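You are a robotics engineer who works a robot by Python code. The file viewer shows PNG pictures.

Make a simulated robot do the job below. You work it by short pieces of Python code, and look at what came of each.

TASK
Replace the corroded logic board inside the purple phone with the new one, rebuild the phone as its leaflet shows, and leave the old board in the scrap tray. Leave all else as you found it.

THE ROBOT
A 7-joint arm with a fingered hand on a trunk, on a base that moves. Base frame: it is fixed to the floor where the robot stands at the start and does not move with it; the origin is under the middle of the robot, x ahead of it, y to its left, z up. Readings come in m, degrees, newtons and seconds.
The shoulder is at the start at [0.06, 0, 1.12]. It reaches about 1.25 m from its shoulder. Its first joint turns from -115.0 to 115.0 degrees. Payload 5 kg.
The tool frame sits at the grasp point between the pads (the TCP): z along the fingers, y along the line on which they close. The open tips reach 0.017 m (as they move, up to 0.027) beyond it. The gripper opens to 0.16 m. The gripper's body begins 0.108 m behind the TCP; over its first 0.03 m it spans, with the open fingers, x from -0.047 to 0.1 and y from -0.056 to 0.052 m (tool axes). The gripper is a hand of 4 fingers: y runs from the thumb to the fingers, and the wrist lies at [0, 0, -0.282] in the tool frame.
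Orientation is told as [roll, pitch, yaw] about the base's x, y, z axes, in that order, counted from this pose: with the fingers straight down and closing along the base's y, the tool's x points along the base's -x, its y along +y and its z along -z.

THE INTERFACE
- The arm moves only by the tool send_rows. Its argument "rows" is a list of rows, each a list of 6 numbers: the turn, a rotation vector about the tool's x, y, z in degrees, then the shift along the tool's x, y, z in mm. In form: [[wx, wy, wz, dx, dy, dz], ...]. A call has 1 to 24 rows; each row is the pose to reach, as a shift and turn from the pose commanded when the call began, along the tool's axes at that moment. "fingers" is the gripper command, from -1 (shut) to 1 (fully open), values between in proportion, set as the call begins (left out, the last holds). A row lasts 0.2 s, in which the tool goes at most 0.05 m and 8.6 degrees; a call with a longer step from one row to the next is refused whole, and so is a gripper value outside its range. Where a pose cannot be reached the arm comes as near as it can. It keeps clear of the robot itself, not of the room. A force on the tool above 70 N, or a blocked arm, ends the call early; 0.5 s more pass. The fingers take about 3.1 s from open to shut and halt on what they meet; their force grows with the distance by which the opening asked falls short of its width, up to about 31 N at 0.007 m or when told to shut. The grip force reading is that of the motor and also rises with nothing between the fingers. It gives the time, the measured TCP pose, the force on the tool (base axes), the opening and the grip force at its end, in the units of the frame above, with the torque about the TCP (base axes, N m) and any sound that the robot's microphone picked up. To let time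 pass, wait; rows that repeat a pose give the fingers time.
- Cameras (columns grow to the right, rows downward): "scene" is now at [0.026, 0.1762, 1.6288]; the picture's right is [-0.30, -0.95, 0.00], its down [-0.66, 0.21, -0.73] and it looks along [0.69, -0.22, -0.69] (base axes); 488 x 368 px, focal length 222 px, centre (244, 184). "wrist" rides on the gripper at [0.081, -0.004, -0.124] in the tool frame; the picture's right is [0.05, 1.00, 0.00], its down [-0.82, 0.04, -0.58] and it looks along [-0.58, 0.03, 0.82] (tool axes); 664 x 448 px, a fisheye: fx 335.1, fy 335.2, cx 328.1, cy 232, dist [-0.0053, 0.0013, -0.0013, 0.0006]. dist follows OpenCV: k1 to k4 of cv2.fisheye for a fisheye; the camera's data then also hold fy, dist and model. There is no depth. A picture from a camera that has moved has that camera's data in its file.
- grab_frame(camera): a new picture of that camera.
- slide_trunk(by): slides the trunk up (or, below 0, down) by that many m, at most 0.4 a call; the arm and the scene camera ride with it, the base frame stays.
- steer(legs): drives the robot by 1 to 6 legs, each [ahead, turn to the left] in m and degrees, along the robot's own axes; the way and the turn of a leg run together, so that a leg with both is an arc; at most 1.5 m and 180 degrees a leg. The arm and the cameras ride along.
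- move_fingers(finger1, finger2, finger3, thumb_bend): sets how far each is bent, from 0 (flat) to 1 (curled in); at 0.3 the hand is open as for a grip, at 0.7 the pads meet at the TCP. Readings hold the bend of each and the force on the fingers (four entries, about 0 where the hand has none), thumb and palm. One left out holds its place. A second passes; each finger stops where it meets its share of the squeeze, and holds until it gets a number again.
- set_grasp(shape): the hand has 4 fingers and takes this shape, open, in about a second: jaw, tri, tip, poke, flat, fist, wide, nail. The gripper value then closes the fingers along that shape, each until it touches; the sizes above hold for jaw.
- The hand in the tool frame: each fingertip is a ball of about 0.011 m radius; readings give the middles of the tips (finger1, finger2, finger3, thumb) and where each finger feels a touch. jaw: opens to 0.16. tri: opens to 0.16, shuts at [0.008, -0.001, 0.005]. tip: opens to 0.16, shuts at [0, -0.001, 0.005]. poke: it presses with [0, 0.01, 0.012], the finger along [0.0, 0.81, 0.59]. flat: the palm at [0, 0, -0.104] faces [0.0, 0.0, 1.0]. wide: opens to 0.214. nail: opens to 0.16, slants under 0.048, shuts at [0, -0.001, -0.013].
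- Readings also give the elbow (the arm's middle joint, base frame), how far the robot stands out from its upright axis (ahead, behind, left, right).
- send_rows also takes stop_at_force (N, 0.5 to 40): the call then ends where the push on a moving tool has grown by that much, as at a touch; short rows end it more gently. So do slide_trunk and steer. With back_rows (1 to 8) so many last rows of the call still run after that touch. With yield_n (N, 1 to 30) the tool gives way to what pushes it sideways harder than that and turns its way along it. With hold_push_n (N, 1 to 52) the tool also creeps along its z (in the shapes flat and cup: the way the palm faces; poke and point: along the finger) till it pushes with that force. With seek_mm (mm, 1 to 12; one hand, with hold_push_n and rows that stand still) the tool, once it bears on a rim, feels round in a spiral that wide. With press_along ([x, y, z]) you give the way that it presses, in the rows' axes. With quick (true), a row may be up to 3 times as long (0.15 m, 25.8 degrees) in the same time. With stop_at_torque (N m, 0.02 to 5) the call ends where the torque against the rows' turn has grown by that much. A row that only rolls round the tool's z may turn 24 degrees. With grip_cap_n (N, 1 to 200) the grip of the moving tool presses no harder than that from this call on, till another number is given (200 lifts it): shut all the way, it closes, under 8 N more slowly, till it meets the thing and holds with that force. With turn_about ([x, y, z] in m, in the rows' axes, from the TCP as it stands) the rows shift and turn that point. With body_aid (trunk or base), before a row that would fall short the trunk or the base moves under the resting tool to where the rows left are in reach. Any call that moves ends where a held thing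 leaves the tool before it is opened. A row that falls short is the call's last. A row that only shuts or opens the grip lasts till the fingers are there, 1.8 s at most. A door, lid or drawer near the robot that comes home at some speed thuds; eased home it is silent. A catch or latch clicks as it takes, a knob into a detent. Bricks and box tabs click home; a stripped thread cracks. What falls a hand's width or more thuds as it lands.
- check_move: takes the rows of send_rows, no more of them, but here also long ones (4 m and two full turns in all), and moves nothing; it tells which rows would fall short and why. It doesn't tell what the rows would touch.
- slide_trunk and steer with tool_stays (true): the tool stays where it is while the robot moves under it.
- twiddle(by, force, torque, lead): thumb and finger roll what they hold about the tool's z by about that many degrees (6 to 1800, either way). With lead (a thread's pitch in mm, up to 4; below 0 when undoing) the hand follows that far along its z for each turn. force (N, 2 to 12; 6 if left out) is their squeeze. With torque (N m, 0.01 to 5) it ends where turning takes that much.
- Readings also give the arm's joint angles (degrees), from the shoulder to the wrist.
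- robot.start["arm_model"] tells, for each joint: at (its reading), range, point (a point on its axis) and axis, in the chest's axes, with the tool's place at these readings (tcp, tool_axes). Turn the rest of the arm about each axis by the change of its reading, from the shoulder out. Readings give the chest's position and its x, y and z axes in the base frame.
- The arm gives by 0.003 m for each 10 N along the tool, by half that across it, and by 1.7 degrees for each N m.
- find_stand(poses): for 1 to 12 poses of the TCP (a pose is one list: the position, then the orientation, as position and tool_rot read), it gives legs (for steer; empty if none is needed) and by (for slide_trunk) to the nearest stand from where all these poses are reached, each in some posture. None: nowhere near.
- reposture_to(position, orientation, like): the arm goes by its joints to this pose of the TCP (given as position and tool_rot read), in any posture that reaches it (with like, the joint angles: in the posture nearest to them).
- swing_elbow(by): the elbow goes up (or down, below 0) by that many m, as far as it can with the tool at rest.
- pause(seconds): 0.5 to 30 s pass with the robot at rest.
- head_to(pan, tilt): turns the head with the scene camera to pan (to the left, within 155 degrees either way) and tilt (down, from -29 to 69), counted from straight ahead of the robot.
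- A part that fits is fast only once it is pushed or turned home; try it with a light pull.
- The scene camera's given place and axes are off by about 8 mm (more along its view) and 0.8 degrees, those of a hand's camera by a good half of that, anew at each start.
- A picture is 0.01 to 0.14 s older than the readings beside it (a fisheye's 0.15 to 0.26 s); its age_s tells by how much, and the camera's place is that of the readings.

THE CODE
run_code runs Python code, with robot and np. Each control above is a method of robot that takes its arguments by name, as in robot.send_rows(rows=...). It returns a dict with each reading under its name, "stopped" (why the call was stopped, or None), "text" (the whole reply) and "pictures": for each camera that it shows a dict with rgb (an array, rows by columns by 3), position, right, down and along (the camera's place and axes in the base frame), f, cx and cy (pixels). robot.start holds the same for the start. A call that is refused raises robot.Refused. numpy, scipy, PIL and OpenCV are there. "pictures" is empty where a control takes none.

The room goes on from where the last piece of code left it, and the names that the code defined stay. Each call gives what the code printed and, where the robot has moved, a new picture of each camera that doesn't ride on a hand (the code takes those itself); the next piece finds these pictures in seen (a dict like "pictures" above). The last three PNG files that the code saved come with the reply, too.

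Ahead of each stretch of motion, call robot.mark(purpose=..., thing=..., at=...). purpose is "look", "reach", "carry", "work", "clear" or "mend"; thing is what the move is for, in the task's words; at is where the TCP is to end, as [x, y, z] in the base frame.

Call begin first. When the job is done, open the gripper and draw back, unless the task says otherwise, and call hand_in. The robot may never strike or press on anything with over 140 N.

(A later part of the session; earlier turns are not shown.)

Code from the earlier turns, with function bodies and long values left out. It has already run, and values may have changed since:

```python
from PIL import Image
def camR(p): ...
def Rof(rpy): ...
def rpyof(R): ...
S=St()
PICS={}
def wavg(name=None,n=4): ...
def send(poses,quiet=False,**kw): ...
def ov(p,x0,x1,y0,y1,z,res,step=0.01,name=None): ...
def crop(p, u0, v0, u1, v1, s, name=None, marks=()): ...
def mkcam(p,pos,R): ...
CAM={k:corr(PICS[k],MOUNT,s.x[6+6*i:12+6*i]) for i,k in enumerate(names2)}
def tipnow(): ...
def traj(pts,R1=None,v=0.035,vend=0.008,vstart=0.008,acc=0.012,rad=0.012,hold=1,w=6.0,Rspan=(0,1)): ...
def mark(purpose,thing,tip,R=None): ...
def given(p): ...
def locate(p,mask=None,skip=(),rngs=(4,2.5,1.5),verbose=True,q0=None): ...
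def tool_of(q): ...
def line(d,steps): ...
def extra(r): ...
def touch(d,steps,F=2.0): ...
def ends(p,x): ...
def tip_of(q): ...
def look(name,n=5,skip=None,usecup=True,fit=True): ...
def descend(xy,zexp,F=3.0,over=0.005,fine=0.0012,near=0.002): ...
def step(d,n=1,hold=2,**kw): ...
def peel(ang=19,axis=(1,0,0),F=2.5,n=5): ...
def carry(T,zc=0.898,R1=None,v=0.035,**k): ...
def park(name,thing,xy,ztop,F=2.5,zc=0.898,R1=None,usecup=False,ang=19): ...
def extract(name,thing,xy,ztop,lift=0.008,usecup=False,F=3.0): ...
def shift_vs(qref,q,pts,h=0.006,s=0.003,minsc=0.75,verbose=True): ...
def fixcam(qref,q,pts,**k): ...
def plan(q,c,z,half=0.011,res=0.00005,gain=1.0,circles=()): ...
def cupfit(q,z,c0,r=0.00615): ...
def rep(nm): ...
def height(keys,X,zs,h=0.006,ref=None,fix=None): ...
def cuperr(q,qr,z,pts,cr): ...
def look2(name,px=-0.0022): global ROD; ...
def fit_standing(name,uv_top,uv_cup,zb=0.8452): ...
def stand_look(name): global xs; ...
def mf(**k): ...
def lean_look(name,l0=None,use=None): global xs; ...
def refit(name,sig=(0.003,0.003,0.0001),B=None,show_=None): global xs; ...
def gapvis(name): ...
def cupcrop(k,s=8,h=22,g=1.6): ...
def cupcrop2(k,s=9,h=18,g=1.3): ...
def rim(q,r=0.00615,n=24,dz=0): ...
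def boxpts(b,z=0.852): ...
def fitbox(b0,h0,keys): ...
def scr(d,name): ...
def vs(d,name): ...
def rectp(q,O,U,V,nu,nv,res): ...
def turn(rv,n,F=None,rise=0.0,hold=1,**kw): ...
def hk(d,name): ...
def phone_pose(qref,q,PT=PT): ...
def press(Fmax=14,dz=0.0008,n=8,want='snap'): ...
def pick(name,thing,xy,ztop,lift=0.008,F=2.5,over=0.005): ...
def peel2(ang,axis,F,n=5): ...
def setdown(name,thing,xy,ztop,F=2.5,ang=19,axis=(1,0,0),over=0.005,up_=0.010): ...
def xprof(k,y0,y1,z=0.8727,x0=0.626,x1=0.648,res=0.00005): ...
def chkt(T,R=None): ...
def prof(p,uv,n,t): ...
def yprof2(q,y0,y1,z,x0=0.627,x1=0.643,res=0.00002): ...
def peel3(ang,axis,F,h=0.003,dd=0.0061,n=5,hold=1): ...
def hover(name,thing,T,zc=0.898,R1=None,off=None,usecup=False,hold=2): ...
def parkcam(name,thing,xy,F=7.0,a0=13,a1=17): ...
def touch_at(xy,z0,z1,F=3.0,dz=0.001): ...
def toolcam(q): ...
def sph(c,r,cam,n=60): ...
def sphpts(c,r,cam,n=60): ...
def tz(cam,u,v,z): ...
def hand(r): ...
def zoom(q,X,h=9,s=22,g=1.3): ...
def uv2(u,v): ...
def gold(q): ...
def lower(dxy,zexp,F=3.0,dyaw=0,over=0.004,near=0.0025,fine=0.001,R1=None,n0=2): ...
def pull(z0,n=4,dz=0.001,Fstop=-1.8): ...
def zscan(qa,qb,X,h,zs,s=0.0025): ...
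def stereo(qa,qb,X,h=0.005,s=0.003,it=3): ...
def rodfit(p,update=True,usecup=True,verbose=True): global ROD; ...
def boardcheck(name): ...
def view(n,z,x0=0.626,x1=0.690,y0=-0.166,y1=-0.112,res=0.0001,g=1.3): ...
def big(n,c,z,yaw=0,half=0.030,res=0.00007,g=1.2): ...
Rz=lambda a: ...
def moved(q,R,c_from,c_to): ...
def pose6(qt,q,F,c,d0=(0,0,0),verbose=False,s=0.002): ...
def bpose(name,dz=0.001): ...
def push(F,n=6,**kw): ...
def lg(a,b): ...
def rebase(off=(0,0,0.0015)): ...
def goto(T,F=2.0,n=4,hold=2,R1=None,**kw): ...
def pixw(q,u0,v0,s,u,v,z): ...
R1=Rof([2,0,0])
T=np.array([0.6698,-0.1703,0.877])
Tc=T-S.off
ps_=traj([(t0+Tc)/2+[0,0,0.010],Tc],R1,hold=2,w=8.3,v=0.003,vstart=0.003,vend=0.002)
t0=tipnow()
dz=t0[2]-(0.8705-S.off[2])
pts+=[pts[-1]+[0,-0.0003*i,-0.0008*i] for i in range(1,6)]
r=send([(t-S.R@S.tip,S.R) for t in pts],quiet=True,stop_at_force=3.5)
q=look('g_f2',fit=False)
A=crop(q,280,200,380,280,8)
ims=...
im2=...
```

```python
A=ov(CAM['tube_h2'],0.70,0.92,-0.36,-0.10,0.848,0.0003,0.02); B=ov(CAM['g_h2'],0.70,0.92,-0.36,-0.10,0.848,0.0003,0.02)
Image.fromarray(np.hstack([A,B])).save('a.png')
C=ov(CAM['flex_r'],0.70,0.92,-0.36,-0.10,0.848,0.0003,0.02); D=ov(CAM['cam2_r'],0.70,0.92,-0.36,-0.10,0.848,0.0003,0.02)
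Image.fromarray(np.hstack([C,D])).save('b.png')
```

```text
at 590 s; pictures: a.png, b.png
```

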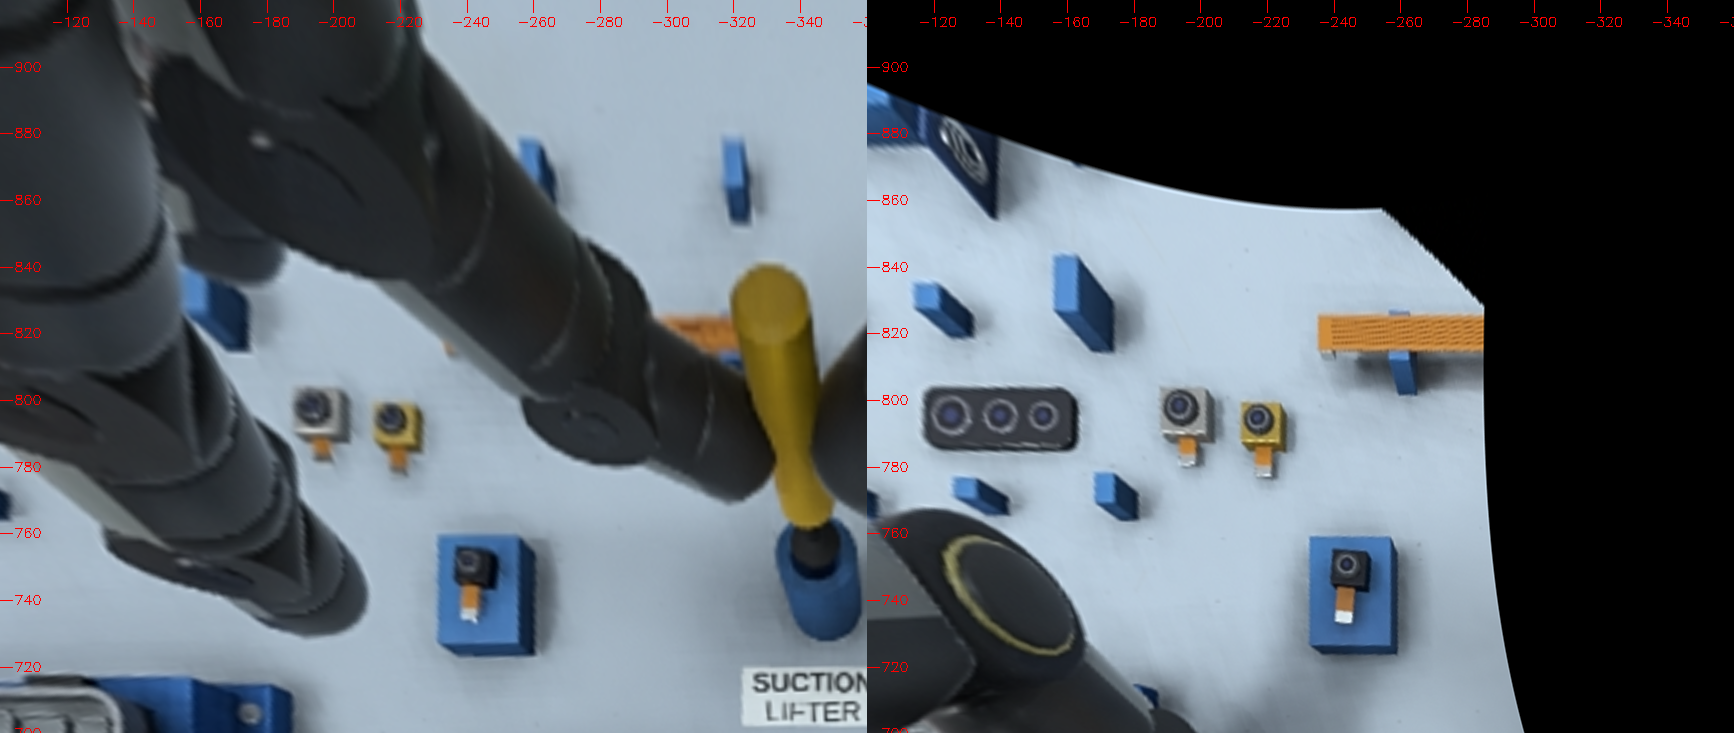

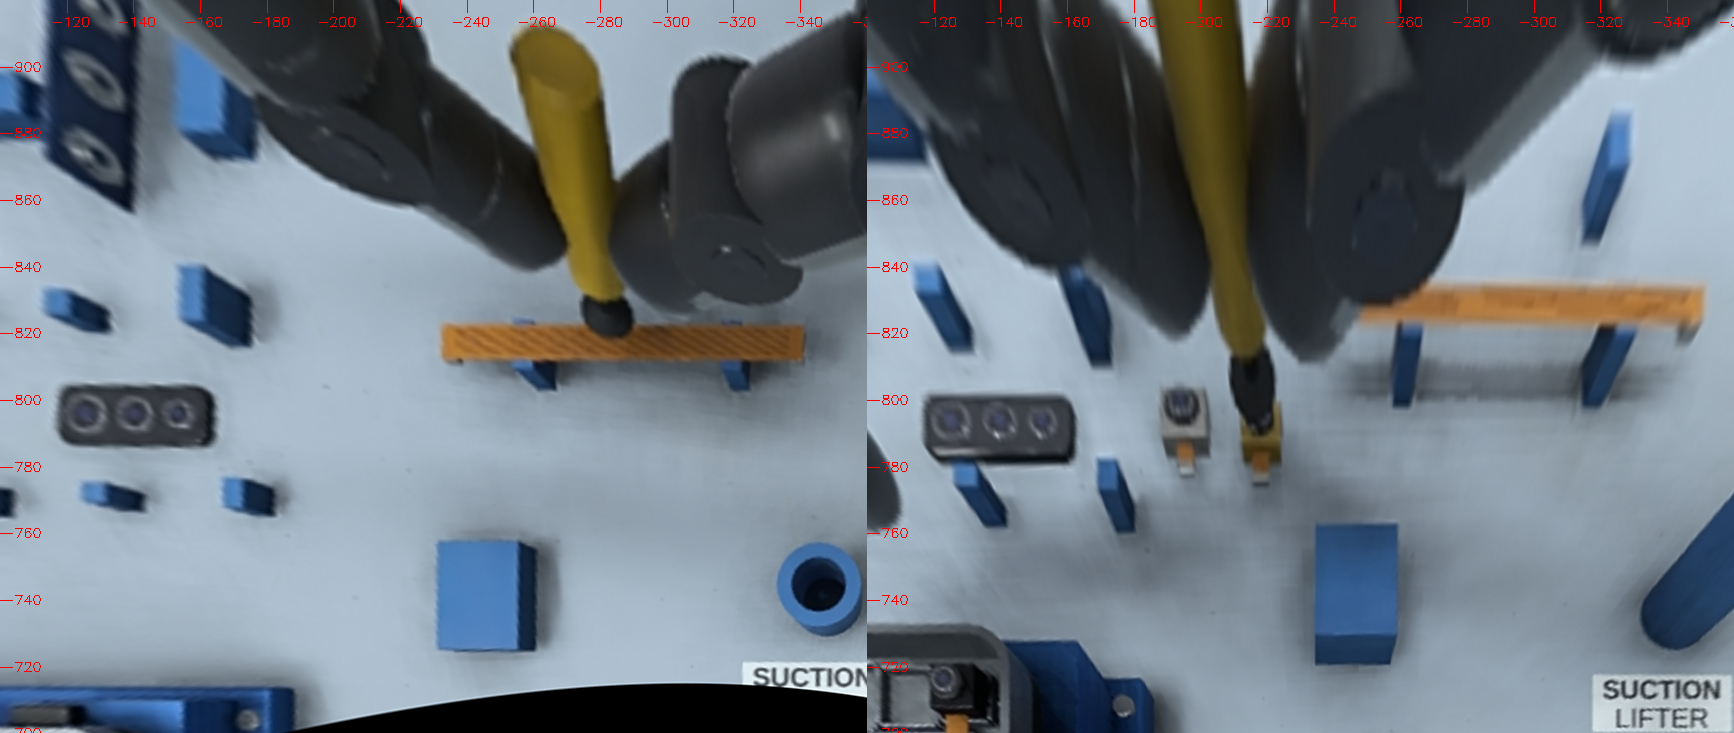

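```python
S.tip=np.array([0.0016,0.0011,0.0]); rebase()
R1=Rz(-94)@Rof([2.5,0,0]); S.off=np.array([-0.0035,-0.002,0.002]); T=np.array([0.7455,-0.2475,0.862])
mark('reach','black rear camera',[T[0],T[1],0.853],R1)
t0=tipnow(); Tc=T-S.off
ps_=traj([[t0[0],t0[1],0.884],[Tc[0],Tc[1],0.884],Tc],R1,v=0.02,rad=0.02,hold=2,Rspan=(0.06,0.9),w=8.4,vstart=0.006,acc=0.004)
print(len(ps_)); r=send(ps_,quiet=True); hand(r)
q=look('k_h',fit=False)
crop(q,280,200,380,290,8,'a.png'); 
Image.fromarray(np.clip(np.hstack([ov(q,0.730,0.760,-0.260,-0.235,z,0.00005,0.005) for z in (0.8567,0.8585)])*1.6,0,255).astype(np.uint8)).save('b.png')
print(stereo(CAM['g_h2'],q,(0.7456,-0.2478,0.8585),0.003))
```

```text
19
pos [0.7478, -0.2486, 0.8595] F [0.3, 0.4, 0.3] w 0.0054 grip 0.1 ff [0.0, 0.0, 0.1, 0.1, 0.0, 0.1] tips [0.0003, 0.0136, -0.011] [-0.0003, -0.0146, -0.0141] [] None
loc n 52 med 0.13 d [-1.68  1.03  1.05] [-0.69  0.64 -0.13]
k_h tip [ 743.89 -246.78  861.  ] lean [ 1.82 -0.8 ] off [-5.11 -1.28  1.  ] []
(array([ 0.7461, -0.2479,  0.8585]), 0.000165446949536877, np.float32(0.8478345))
at 594 s; pictures: scene, a.png, b.png
```

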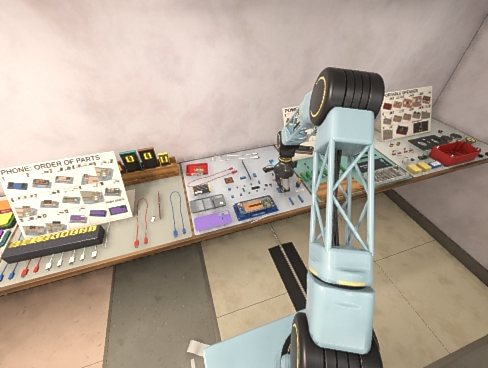

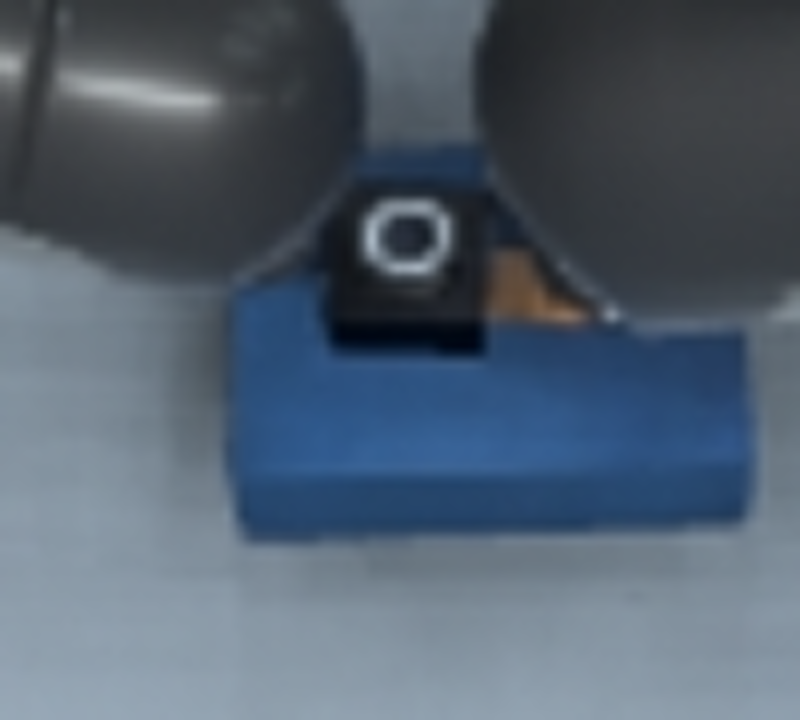

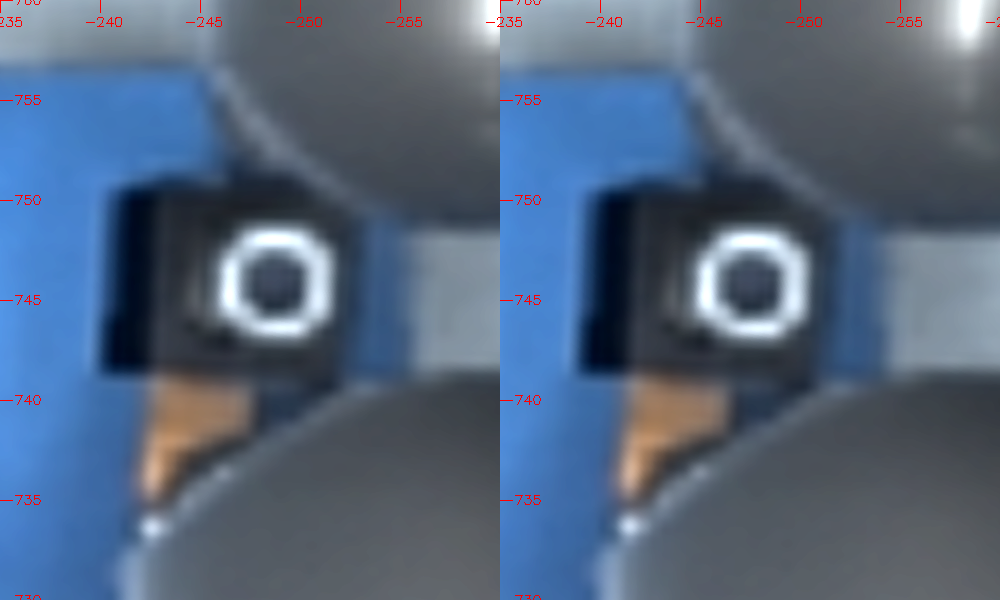

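```python
r=goto((0.7454,-0.2475,0.8530),F=1.2,n=4,hold=2)
q=look('k_c',fit=False)
Image.fromarray(np.clip(np.hstack([crop(q,290,200,370,280,8),ov(q,0.730,0.762,-0.260,-0.235,0.8585,0.00005,0.005)[:640]])*1.6,0,255).astype(np.uint8)).save('a.png')
print(stereo(CAM['g_h2'],q,(0.7456,-0.2478,0.8585),0.003))
```

```text
pos [0.7474, -0.2476, 0.8501] F [-0.2, -0.2, 0.6] w 0.0054 grip 0.0 ff [0.0, 0.0, 0.0, 0.0, 0.1, 0.1] tips [0.0003, 0.0136, -0.011] [-0.0003, -0.0146, -0.0141] [] None
loc n 35 med 0.128 d [ 1.34 -1.16  0.49] [-0.04 -0.04 -0.01]
k_c tip [ 750.67 -247.44  851.08] lean [ 2.47 -0.15] off [ 0.16 -1.22 -0.92] []
(array([ 0.7483, -0.2466,  0.8544]), 0.0005000686754182942, np.float32(0.38897556))
at 595 s; pictures: scene, a.png
```

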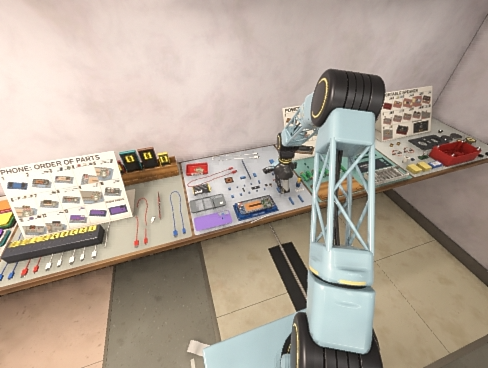

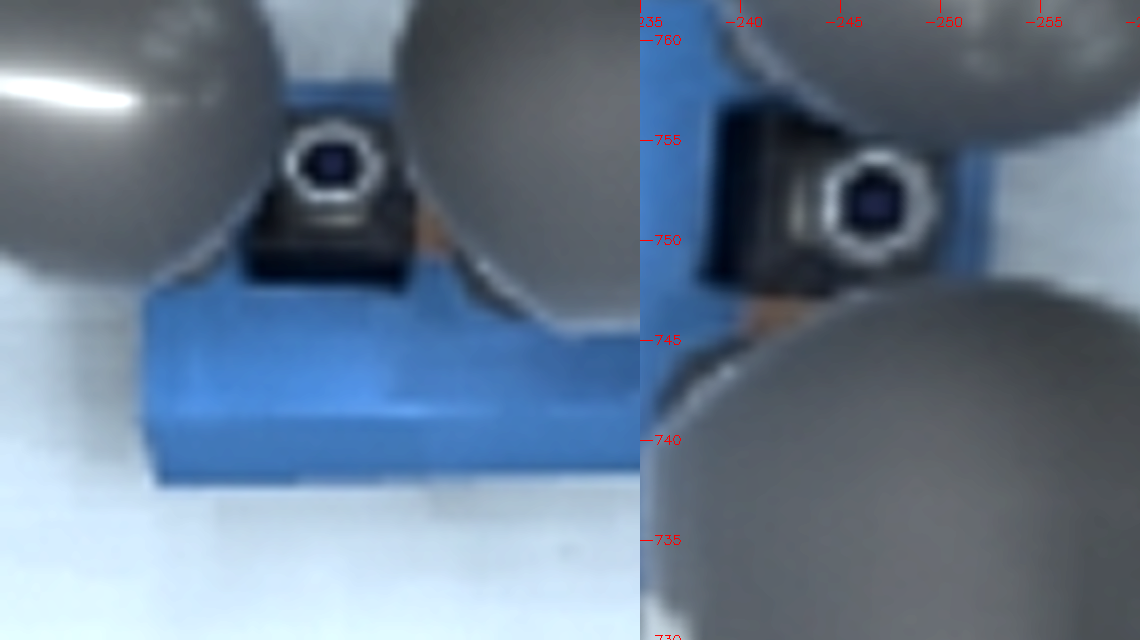

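```python
S.off=np.array([-0.0051,-0.0013,0.0005])
mark('work','black rear camera',[0.7455,-0.2475,0.862])
ps_=line([0,0,0.0007],[1]); r=send(ps_+[ps_[-1]]*5,quiet=True,fingers=-1,grip_cap_n=6); hand(r)
p1=wavg('k_s',4)
ok=r['finger forces'][1]>1.5
if ok:
    ps_=line([0,0,0.010],[1,1,1.5,2,2.5]); r=send(ps_+[ps_[-1]],quiet=True); hand(r)
    p2=wavg('k_o',4)
Image.fromarray(np.clip(np.hstack([crop(PICS[n],300,200,370,280,7) for n in ['k_c','k_s']+(['k_o'] if ok else [])])*1.6,0,255).astype(np.uint8)).save('a.png')
```

```text
pos [0.7477, -0.2471, 0.8515] F [0.2, 0.0, -0.1] w 0.0023 grip 5.8 ff [0.1, 4.8, 0.1, 0.0, 4.9, 0.0] tips [-0.0007, 0.0107, -0.0121] [-0.0004, -0.0144, -0.0144] ['touch: [-, [-0.001, 0.004, -0.0022], -, [-0.0014, -0.006, -0.0027]]'] None
pos [0.7479, -0.248, 0.8609] F [-0.4, -0.8, 0.8] w 0.0023 grip 5.7 ff [0.0, 4.8, 0.1, 0.1, 4.9, 0.0] tips [-0.0007, 0.0107, -0.0121] [-0.0004, -0.0144, -0.0144] ['touch: [-, [-0.0015, 0.0044, -0.002], -, [-0.0003, -0.0061, -0.0017]]'] None
at 598 s; pictures: scene, a.png
```

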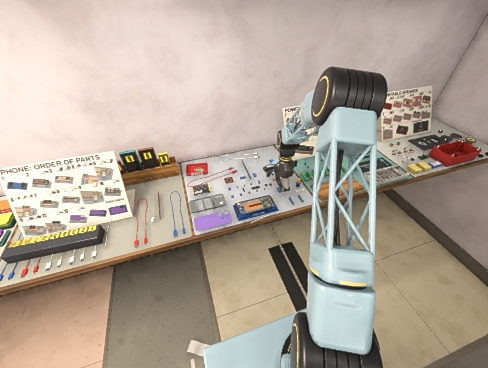

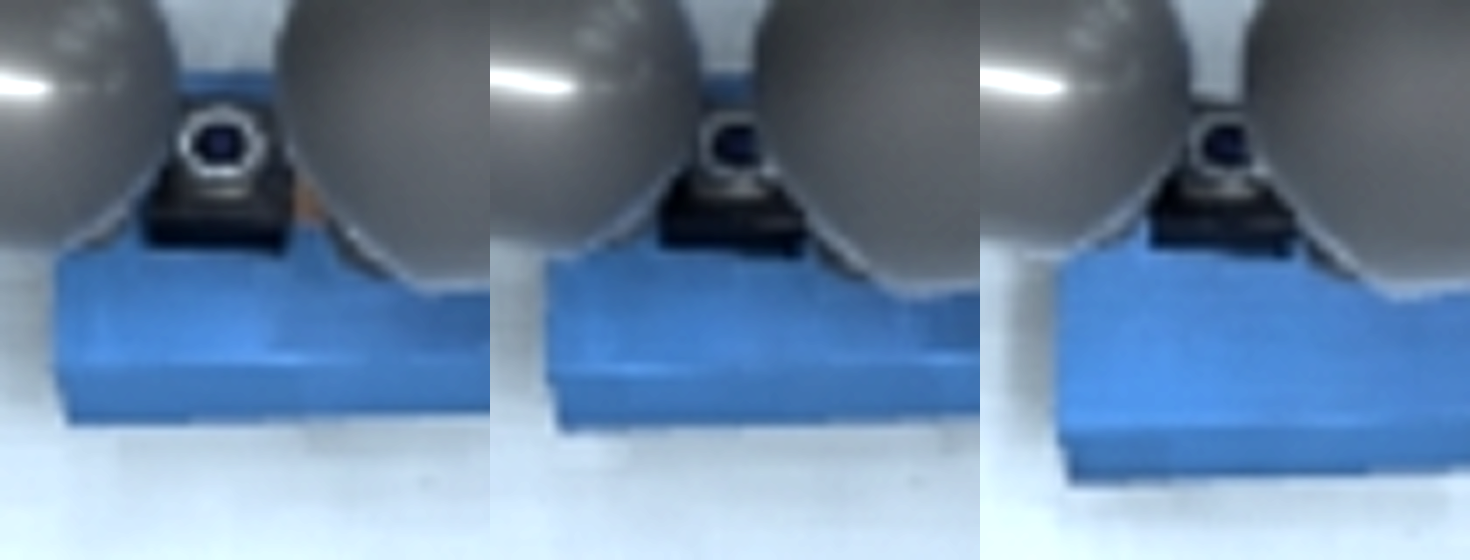

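```python
res={}
for n in ['k_h','k_c','k_s','k_o']:
    p=PICS[n]; g=given(p); q0=mkcam(p,g['position']+[-0.003,-0.001,0.001],camR(g)); q=locate(p,skip=S.skip,q0=q0,rngs=(3,2,1.5)); res[n]=q
    print(n,np.round(tip_of(q)[0]*1000,2))
q=res['k_s']
Image.fromarray(np.clip(np.hstack([ov(res[n],0.720,0.762,-0.262,-0.230,0.8522,0.00007,0.005) for n in ['k_h','k_s']]+[ov(CAM['g_ph'],0.720,0.762,-0.262,-0.230,0.8522,0.00007,0.005)])*1.4,0,255).astype(np.uint8)).save('a.png')
for n,u,v in [('k_c',222,143),('k_s',738-490,145)]:
    X=pixw(res[n],300,200,7,u,v,0.8585); pp,Rr=tool_of(res[n]); print(n,X,Rr.T@(X-pp))
```

```text
loc n 54 med 0.123 d [-2.75  0.32  1.45] [-0.4   0.49 -0.08]
k_h [ 743.24 -246.81  860.96]
loc n 66 med 0.163 d [-5.06 -0.64  1.04] [-0.28  0.19  0.06]
k_c [ 743.84 -247.49  851.98]
loc n 72 med 0.082 d [-2.76  0.72  0.66] [-0.73  0.47 -0.09]
k_s [ 744.24 -246.96  853.81]
loc n 73 med 0.087 d [-2.83  0.26 -0.33] [-0.79  0.61  0.04]
k_o [ 744.82 -247.16  862.03]
k_c [ 0.7449 -0.2474  0.8585] [ 0.0018  0.0024 -0.0065]
k_s [ 0.7437 -0.2478  0.8585] [ 0.0006  0.0008 -0.0047]
at 598 s; pictures: a.png
```

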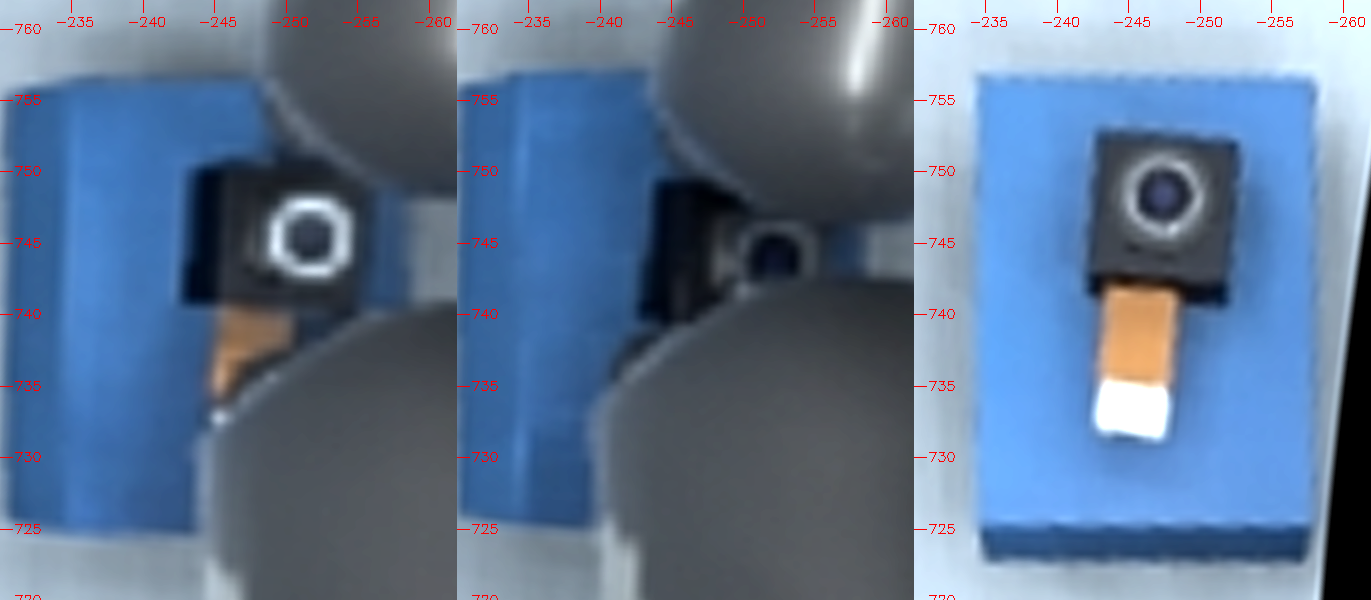

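```python
def look2(name,d0=(-0.0025,-0.001,0.001),n=5):
    p=wavg(name,n); g=given(p); q=CAM[name]=locate(p,skip=S.skip,q0=mkcam(p,g['position']+d0,camR(g)))
    t,a=tip_of(q); S.off=t-tipnow(); q['tipw']=t; q['axw']=a; q['tip']=S.tip.copy(); q['cmd']=(S.p.copy(),S.R.copy())
    print(name,'tip',np.round(t*1000,2),'rpy',np.round(rpyof(tool_of(q)[1]),2),'off',np.round(S.off*1000,2)); return q
S.tip=np.array([0.0005,0.0012,0.0016])
R1=Rz(-88.5)@Rof([2.0,0,0]); S.off=np.array([-0.0045,-0.0025,0.0012]); T=np.array([0.6911,-0.1547,0.8765])
mark('carry','black rear camera',[0.6911,-0.1547,0.870],R1)
r=carry(T,0.886,R1,hold=2,v=0.03); hand(r)
q=look2('k_ph')
Image.fromarray(np.clip(np.hstack([crop(q,290,200,370,290,8),ov(q,0.672,0.708,-0.168,-0.130,0.870,0.00005,0.005)[:720]])*1.6,0,255).astype(np.uint8)).save('a.png')
```

```text
pos [0.6933, -0.1544, 0.8747] F [0.1, 0.2, -0.3] w 0.0023 grip 6.3 ff [0.1, 4.7, 0.1, 0.0, 4.7, 0.1] tips [-0.0007, 0.0107, -0.0121] [-0.0004, -0.0144, -0.0144] ['touch: [-, [-0.0019, 0.004, -0.0018], -, [-0.0011, -0.0059, -0.0014]]'] None
loc n 174 med 0.202 d [-3.48 -1.58 -0.01] [-0.44 -0.02  0.12]
k_ph tip [ 690.41 -154.51  874.52] rpy [  2.15  -0.34 -88.54] off [-5.19 -2.31 -0.78]
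at 600 s; pictures: scene, a.png
```

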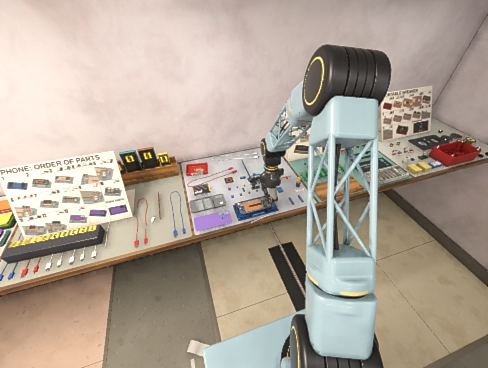

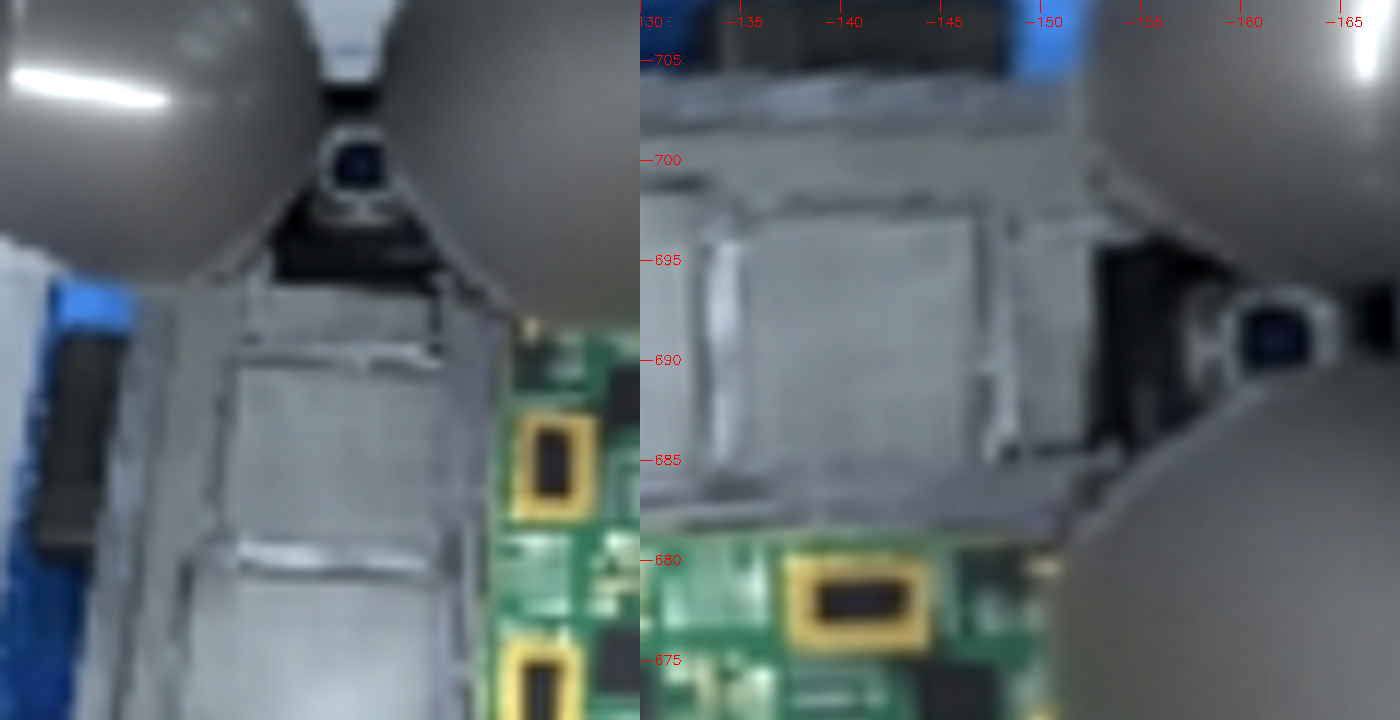

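```python
r=goto((0.6911,-0.1547,0.8665),F=1.5,n=7,hold=1)
q=look2('k_p')
Image.fromarray(np.clip(np.hstack([crop(q,290,200,370,290,8),ov(q,0.672,0.708,-0.168,-0.130,0.870,0.00005,0.005)[:720]])*1.6,0,255).astype(np.uint8)).save('a.png')
```

```text
pos [0.6941, -0.1536, 0.8694] F [-0.5, -0.2, 1.0] w 0.0022 grip 6.5 ff [0.1, 6.8, 0.0, 0.1, 5.6, 0.0] tips [-0.0002, 0.0125, -0.0103] [-0.0004, -0.0144, -0.0144] ['touch: [-, [-0.0003, 0.0056, -0.002], -, [-0.0016, -0.0067, -0.0019]]'] stopped in row 7: the force on the tool changed by as much as was asked; the commanded pose now lies on the row's line, as far along as the tool got
loc n 178 med 0.218 d [-4.35 -0.82  0.18] [-0.31 -0.06  0.12]
k_p tip [ 690.66 -154.98  868.93] rpy [  2.11  -0.23 -88.54] off [-5.63 -2.6   1.09]
at 602 s; pictures: scene, a.png
```

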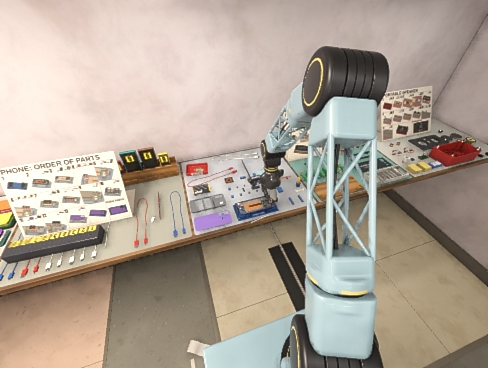

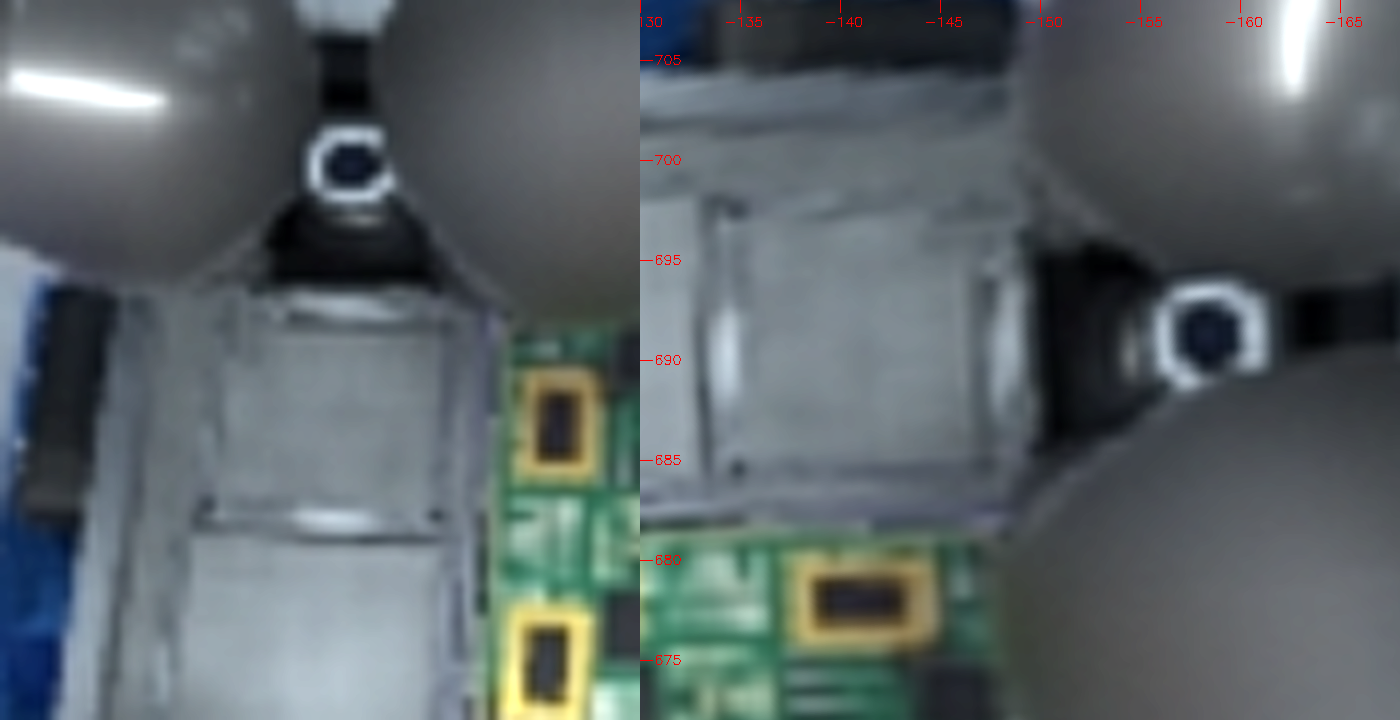

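```python
mark('work','black rear camera',[0.7045,-0.1547,0.869])
r=send([(S.p,S.R)]*3+line([0,0,0.005],[1,1]),quiet=True,fingers=-0.93); hand(r)
snap=any('snap' in e for e in extra(r))
if not snap:
    t0=tipnow(); pts=[t0+[0.005,0,0.001],t0+[0.011,0.0002,0.001],t0+[0.0135,0.0003,0.000]]+[t0+[0.0135,0.0003,-0.001*i] for i in range(1,9)]
    r=send([(t-S.R@S.tip,S.R) for t in pts],quiet=True,stop_at_force=3.5); hand(r)
q=look2('k_f'); 
Image.fromarray(np.clip(crop(q,280,200,380,290,8)*1.6,0,255).astype(np.uint8)).save('a.png')
```

```text
pos [0.694, -0.1531, 0.874] F [0.4, 0.2, 0.7] w 0.0052 grip 0.0 ff [0.0, 0.0, 0.0, 0.0, 0.1, 0.0] tips [0.0005, 0.0129, -0.011] [0.0003, -0.0161, -0.0142] [] None
pos [0.7065, -0.1538, 0.868] F [-0.8, -0.2, 1.6] w 0.0061 grip 0.1 ff [0.1, 0.0, 0.1, 0.1, 1.5, 0.0] tips [0.0005, 0.0129, -0.011] [0.0003, -0.0146, -0.0148] ['touch: [-, -, -, [0.0, -0.0169, -0.0033]]', 'heard: snap'] stopped in row 11: the force on the tool changed by as much as was asked; the commanded pose now lies on the row's line, as far along as the tool got
loc n 142 med 0.162 d [-4.67 -0.36 -0.79] [-0.41  0.08  0.15]
k_f tip [ 703.8  -154.94  869.21] rpy [  2.08  -0.27 -88.51] off [-3.94 -1.68  2.77]
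at 606 s; pictures: scene, a.png
```

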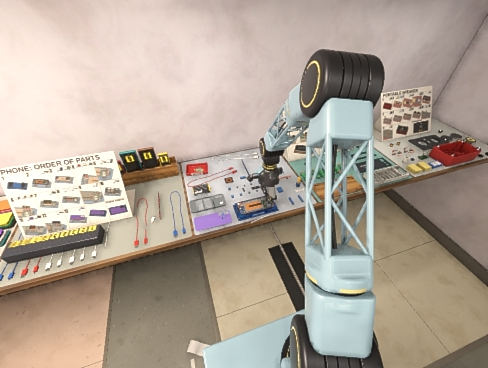

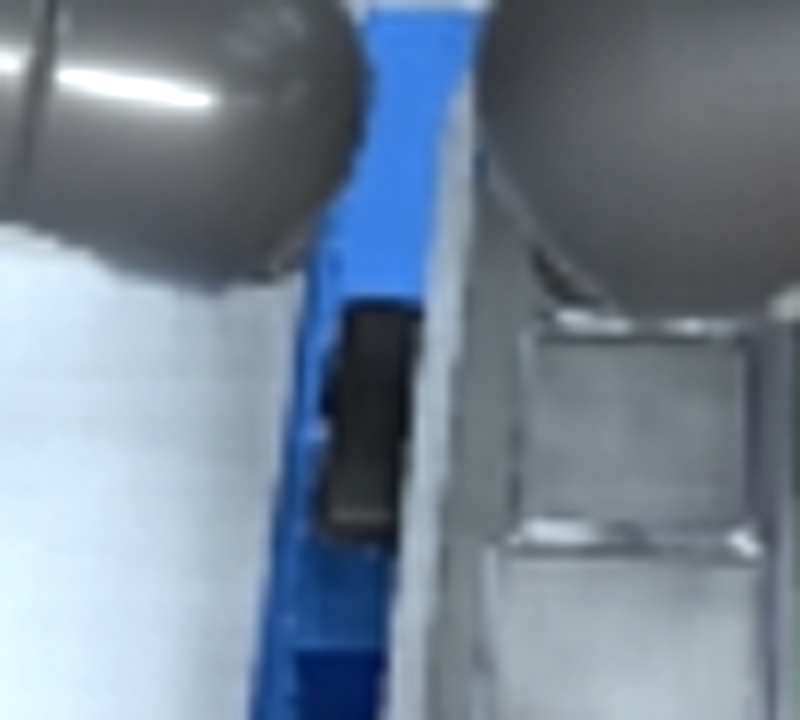

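```python
rebase()
PIN=np.array([0.0011,0.0013,0.005]); RL=Rof([5.5,-5.3,0])
mark('clear','black rear camera',[0.72,-0.25,0.94])
t0=tipnow()
ps_=traj([t0+[0,0,0.03],[0.735,-0.27,0.945]],Rz(-35)@RL,v=0.03,hold=0,w=8.4,Rspan=(0.1,1),vend=0.015)
r=send(ps_,quiet=True,fingers=-0.6,grip_cap_n=200); print(extra(r))
r=robot.set_grasp(shape='tip'); S.tip=PIN.copy()
S.off=np.array([-0.0005,0.0,0.0015]); T=np.array([0.7406,-0.3473,0.879])
mark('reach','suction lifter',T,RL)
ps_=traj([T-S.off+[0,0,0.05],T-S.off+[0,0,0.008]],RL,v=0.014,hold=2,w=8,Rspan=(0,0.6),rad=0.03)
r=send(ps_,quiet=True,fingers=-0.68); hand(r)
q=look2('r4',(0.0005,0.0005,0.001))
Image.fromarray(np.hstack([crop(CAM[n],280,150,390,310,5) for n in ['r4','r2']])).save('a.png')
for n in ['r1','r2','r3']: print(n,np.round(CAM[n]['tipw']*1000,2),CAM[n]['tip'])
```

```text
[]
pos [0.7428, -0.349, 0.8907] F [-0.5, -0.8, 0.1] w 0.03 grip 0.1 ff [0.0, 0.0, 0.0, 0.0, 0.0, 0.1] tips [-0.0004, 0.0213, 0.0059] [0.0004, -0.03, 0.0033] [] None
loc n 194 med 0.128 d [-0.09 -0.33  1.08] [-0.16 -0.19  0.15]
r4 tip [ 741.91 -347.19  886.98] rpy [ 5.64 -5.42  0.18] off [0.81 0.11 1.48]
r1 [ 739.93 -349.08  920.97] [0.0016 0.0005 0.    ]
r2 [ 739.92 -348.74  877.76] [0.0011 0.0013 0.005 ]
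r3 [ 740.48 -347.51  878.89] [0.0011 0.0013 0.005 ]
at 612 s; pictures: scene, a.png
```

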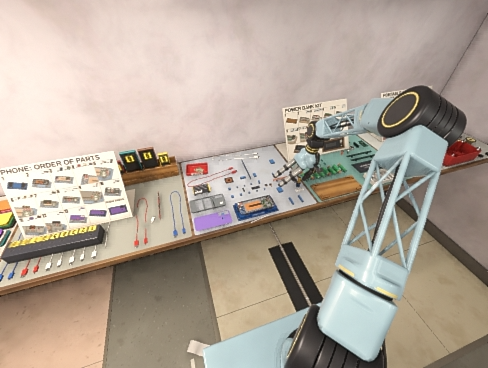

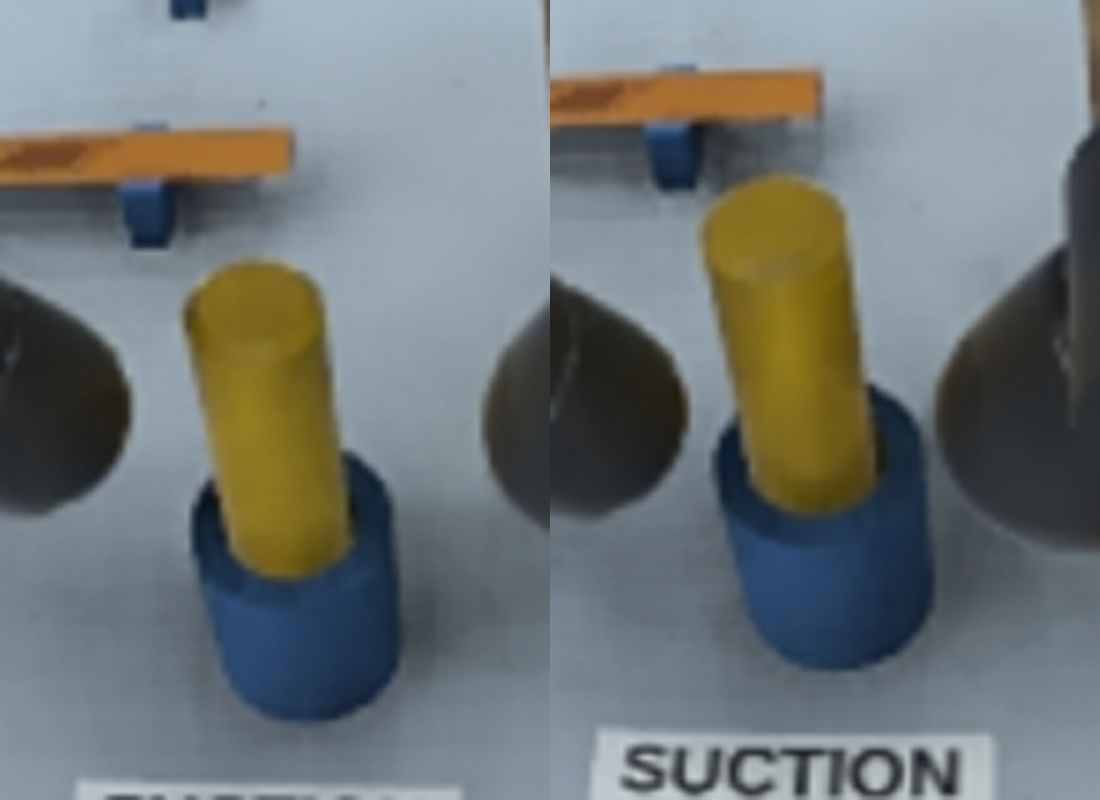

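```python
r=goto((0.7406,-0.3473,0.8795),F=0,n=3,hold=1,fingers=-0.76)
q=look2('r5',(0.0005,0.0005,0.001))
d=np.array([0.7406,-0.3473,0.879])-q['tipw']; print(d)
if np.abs(d[:2]).max()<0.0007: d=d*0
mark('work','suction lifter',[0.7406,-0.3473,0.879])
r=send([(S.p+d,S.R)]*5,quiet=True,fingers=-1,grip_cap_n=200); hand(r)
q=look2('r6',(0.0005,0.0005,0.001))
Image.fromarray(np.hstack([crop(CAM[n],280,150,390,310,5) for n in ['r6','r3']])).save('a.png')
```

```text
pos [0.7416, -0.3494, 0.8827] F [-0.1, -0.4, 0.4] w 0.0195 grip 0.0 ff [0.0, 0.0, 0.1, 0.0, 0.0, 0.1] tips [0.001, 0.0204, 0.0055] [0.0, -0.0216, 0.0041] [] None
loc n 182 med 0.161 d [0.66 0.99 0.43] [-0.25 -0.08  0.08]
r5 tip [ 740.77 -347.06  879.55] rpy [ 5.65 -5.39  0.19] off [0.97 0.35 1.53]
[-0.0002 -0.0002 -0.0006]
pos [0.7417, -0.3498, 0.8824] F [-0.2, -0.9, 1.6] w 0.0094 grip 31.2 ff [0.0, 26.7, 0.1, 0.0, 27.8, 0.1] tips [-0.0001, 0.0142, 0.005] [0.0002, -0.0156, 0.0033] ['touch: [-, [0.0001, 0.0071, 0.0049], -, [-0.0002, -0.006, 0.0035]]'] None
loc n 236 med 0.132 d [0.59 1.13 0.53] [-0.26 -0.11  0.08]
r6 tip [ 740.76 -347.26  879.39] rpy [ 5.59 -5.42  0.18] off [0.97 0.15 1.37]
at 615 s; pictures: scene, a.png
```

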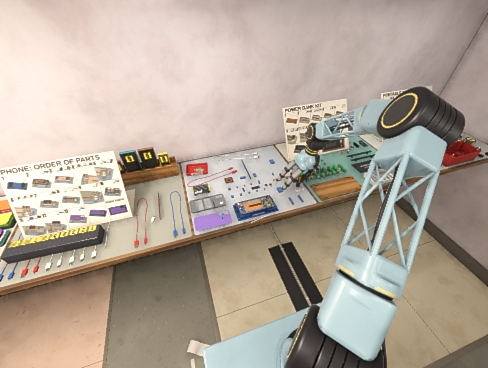

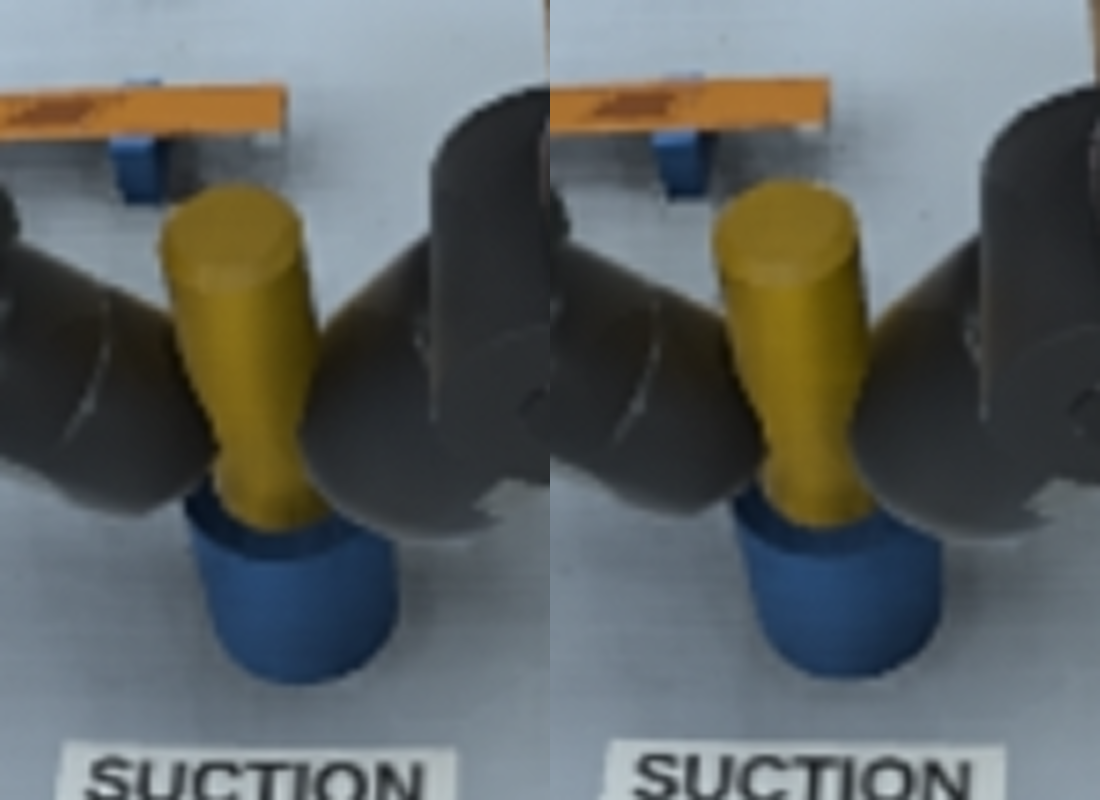

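```python
for nm,X0 in [('yellow',(0.7925,-0.2185,0.8498)),('big',(0.7955,-0.196,0.8498))]:
    for a_,b_ in [('g_h2','flex_r'),('tube_h2','flex_r'),('g_h2','tube_h2'),('g_ph','flex_r'),('k_h','flex_r')]:
        X,res_,sc=stereo(CAM[a_],CAM[b_],X0,0.0035); print(nm,a_,b_,np.round(X*1000,2),round(res_*1000,2),round(float(sc),2))
ims=[np.clip(ov(CAM[n],0.772,0.808,-0.230,-0.186,0.848,0.00007,0.005)*1.2,0,255).astype(np.uint8) for n in ['flex_r','g_h2','k_ph']]
im2=[np.clip(ov(CAM[n],0.670,0.706,-0.162,-0.118,0.8725,0.00007,0.005)*1.2,0,255).astype(np.uint8) for n in ['e1','cam1_h','cam2_h']]
Image.fromarray(np.vstack([np.hstack(ims),np.hstack(im2)])).save('a.png')
for n in ['cam1_c','cam1_o','cam1_p','cam2_c','cam2_o','cam2_p']: print(n,np.round(CAM[n]['tipw']*1000,2),np.round(CAM[n]['tip']*1000,1))
Image.fromarray(np.clip(np.hstack([crop(CAM[n],305,230,375,310,6) for n in ['cam1_c','cam1_o','cam2_c','cam2_o']])*1.5,0,255).astype(np.uint8)).save('b.png')
```

```text
yellow g_h2 flex_r [ 795.53 -216.81  846.06] 1.41 -1.0
yellow tube_h2 flex_r [ 788.9  -222.79  853.31] 1.15 -1.0
yellow g_h2 tube_h2 [ 792.46 -219.13  850.11] 0.17 0.66
yellow g_ph flex_r [ 796.09 -217.72  846.11] 1.18 -1.0
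yellow k_h flex_r [ 792.75 -217.51  852.77] 0.54 0.24
big g_h2 flex_r [ 798.59 -193.61  847.48] 0.81 0.28
big tube_h2 flex_r [ 798.05 -193.85  845.61] 1.0 -1.0
big g_h2 tube_h2 [ 794.5  -197.78  851.55] 0.24 0.73
big g_ph flex_r [ 801.79 -193.52  842.74] 0.17 -1.0
big k_h flex_r [ 790.62 -194.57  852.28] 1.09 0.4
cam1_c [ 690.95 -126.9   873.99] [ 3.8 -1.6 33.8]
cam1_o [ 691.   -125.62  882.82] [ 3.7 -1.6 33.8]
cam1_p [ 791.84 -196.25  850.4 ] [ 3.8 -1.8 33.8]
cam2_c [ 690.9  -141.93  873.81] [ 4.  -1.5 33.8]
cam2_o [ 690.66 -141.41  883.15] [ 3.8 -1.3 33.8]
cam2_p [ 789.3  -218.64  850.2 ] [ 4.1 -1.4 33.8]
at 615 s; pictures: a.png, b.png
```

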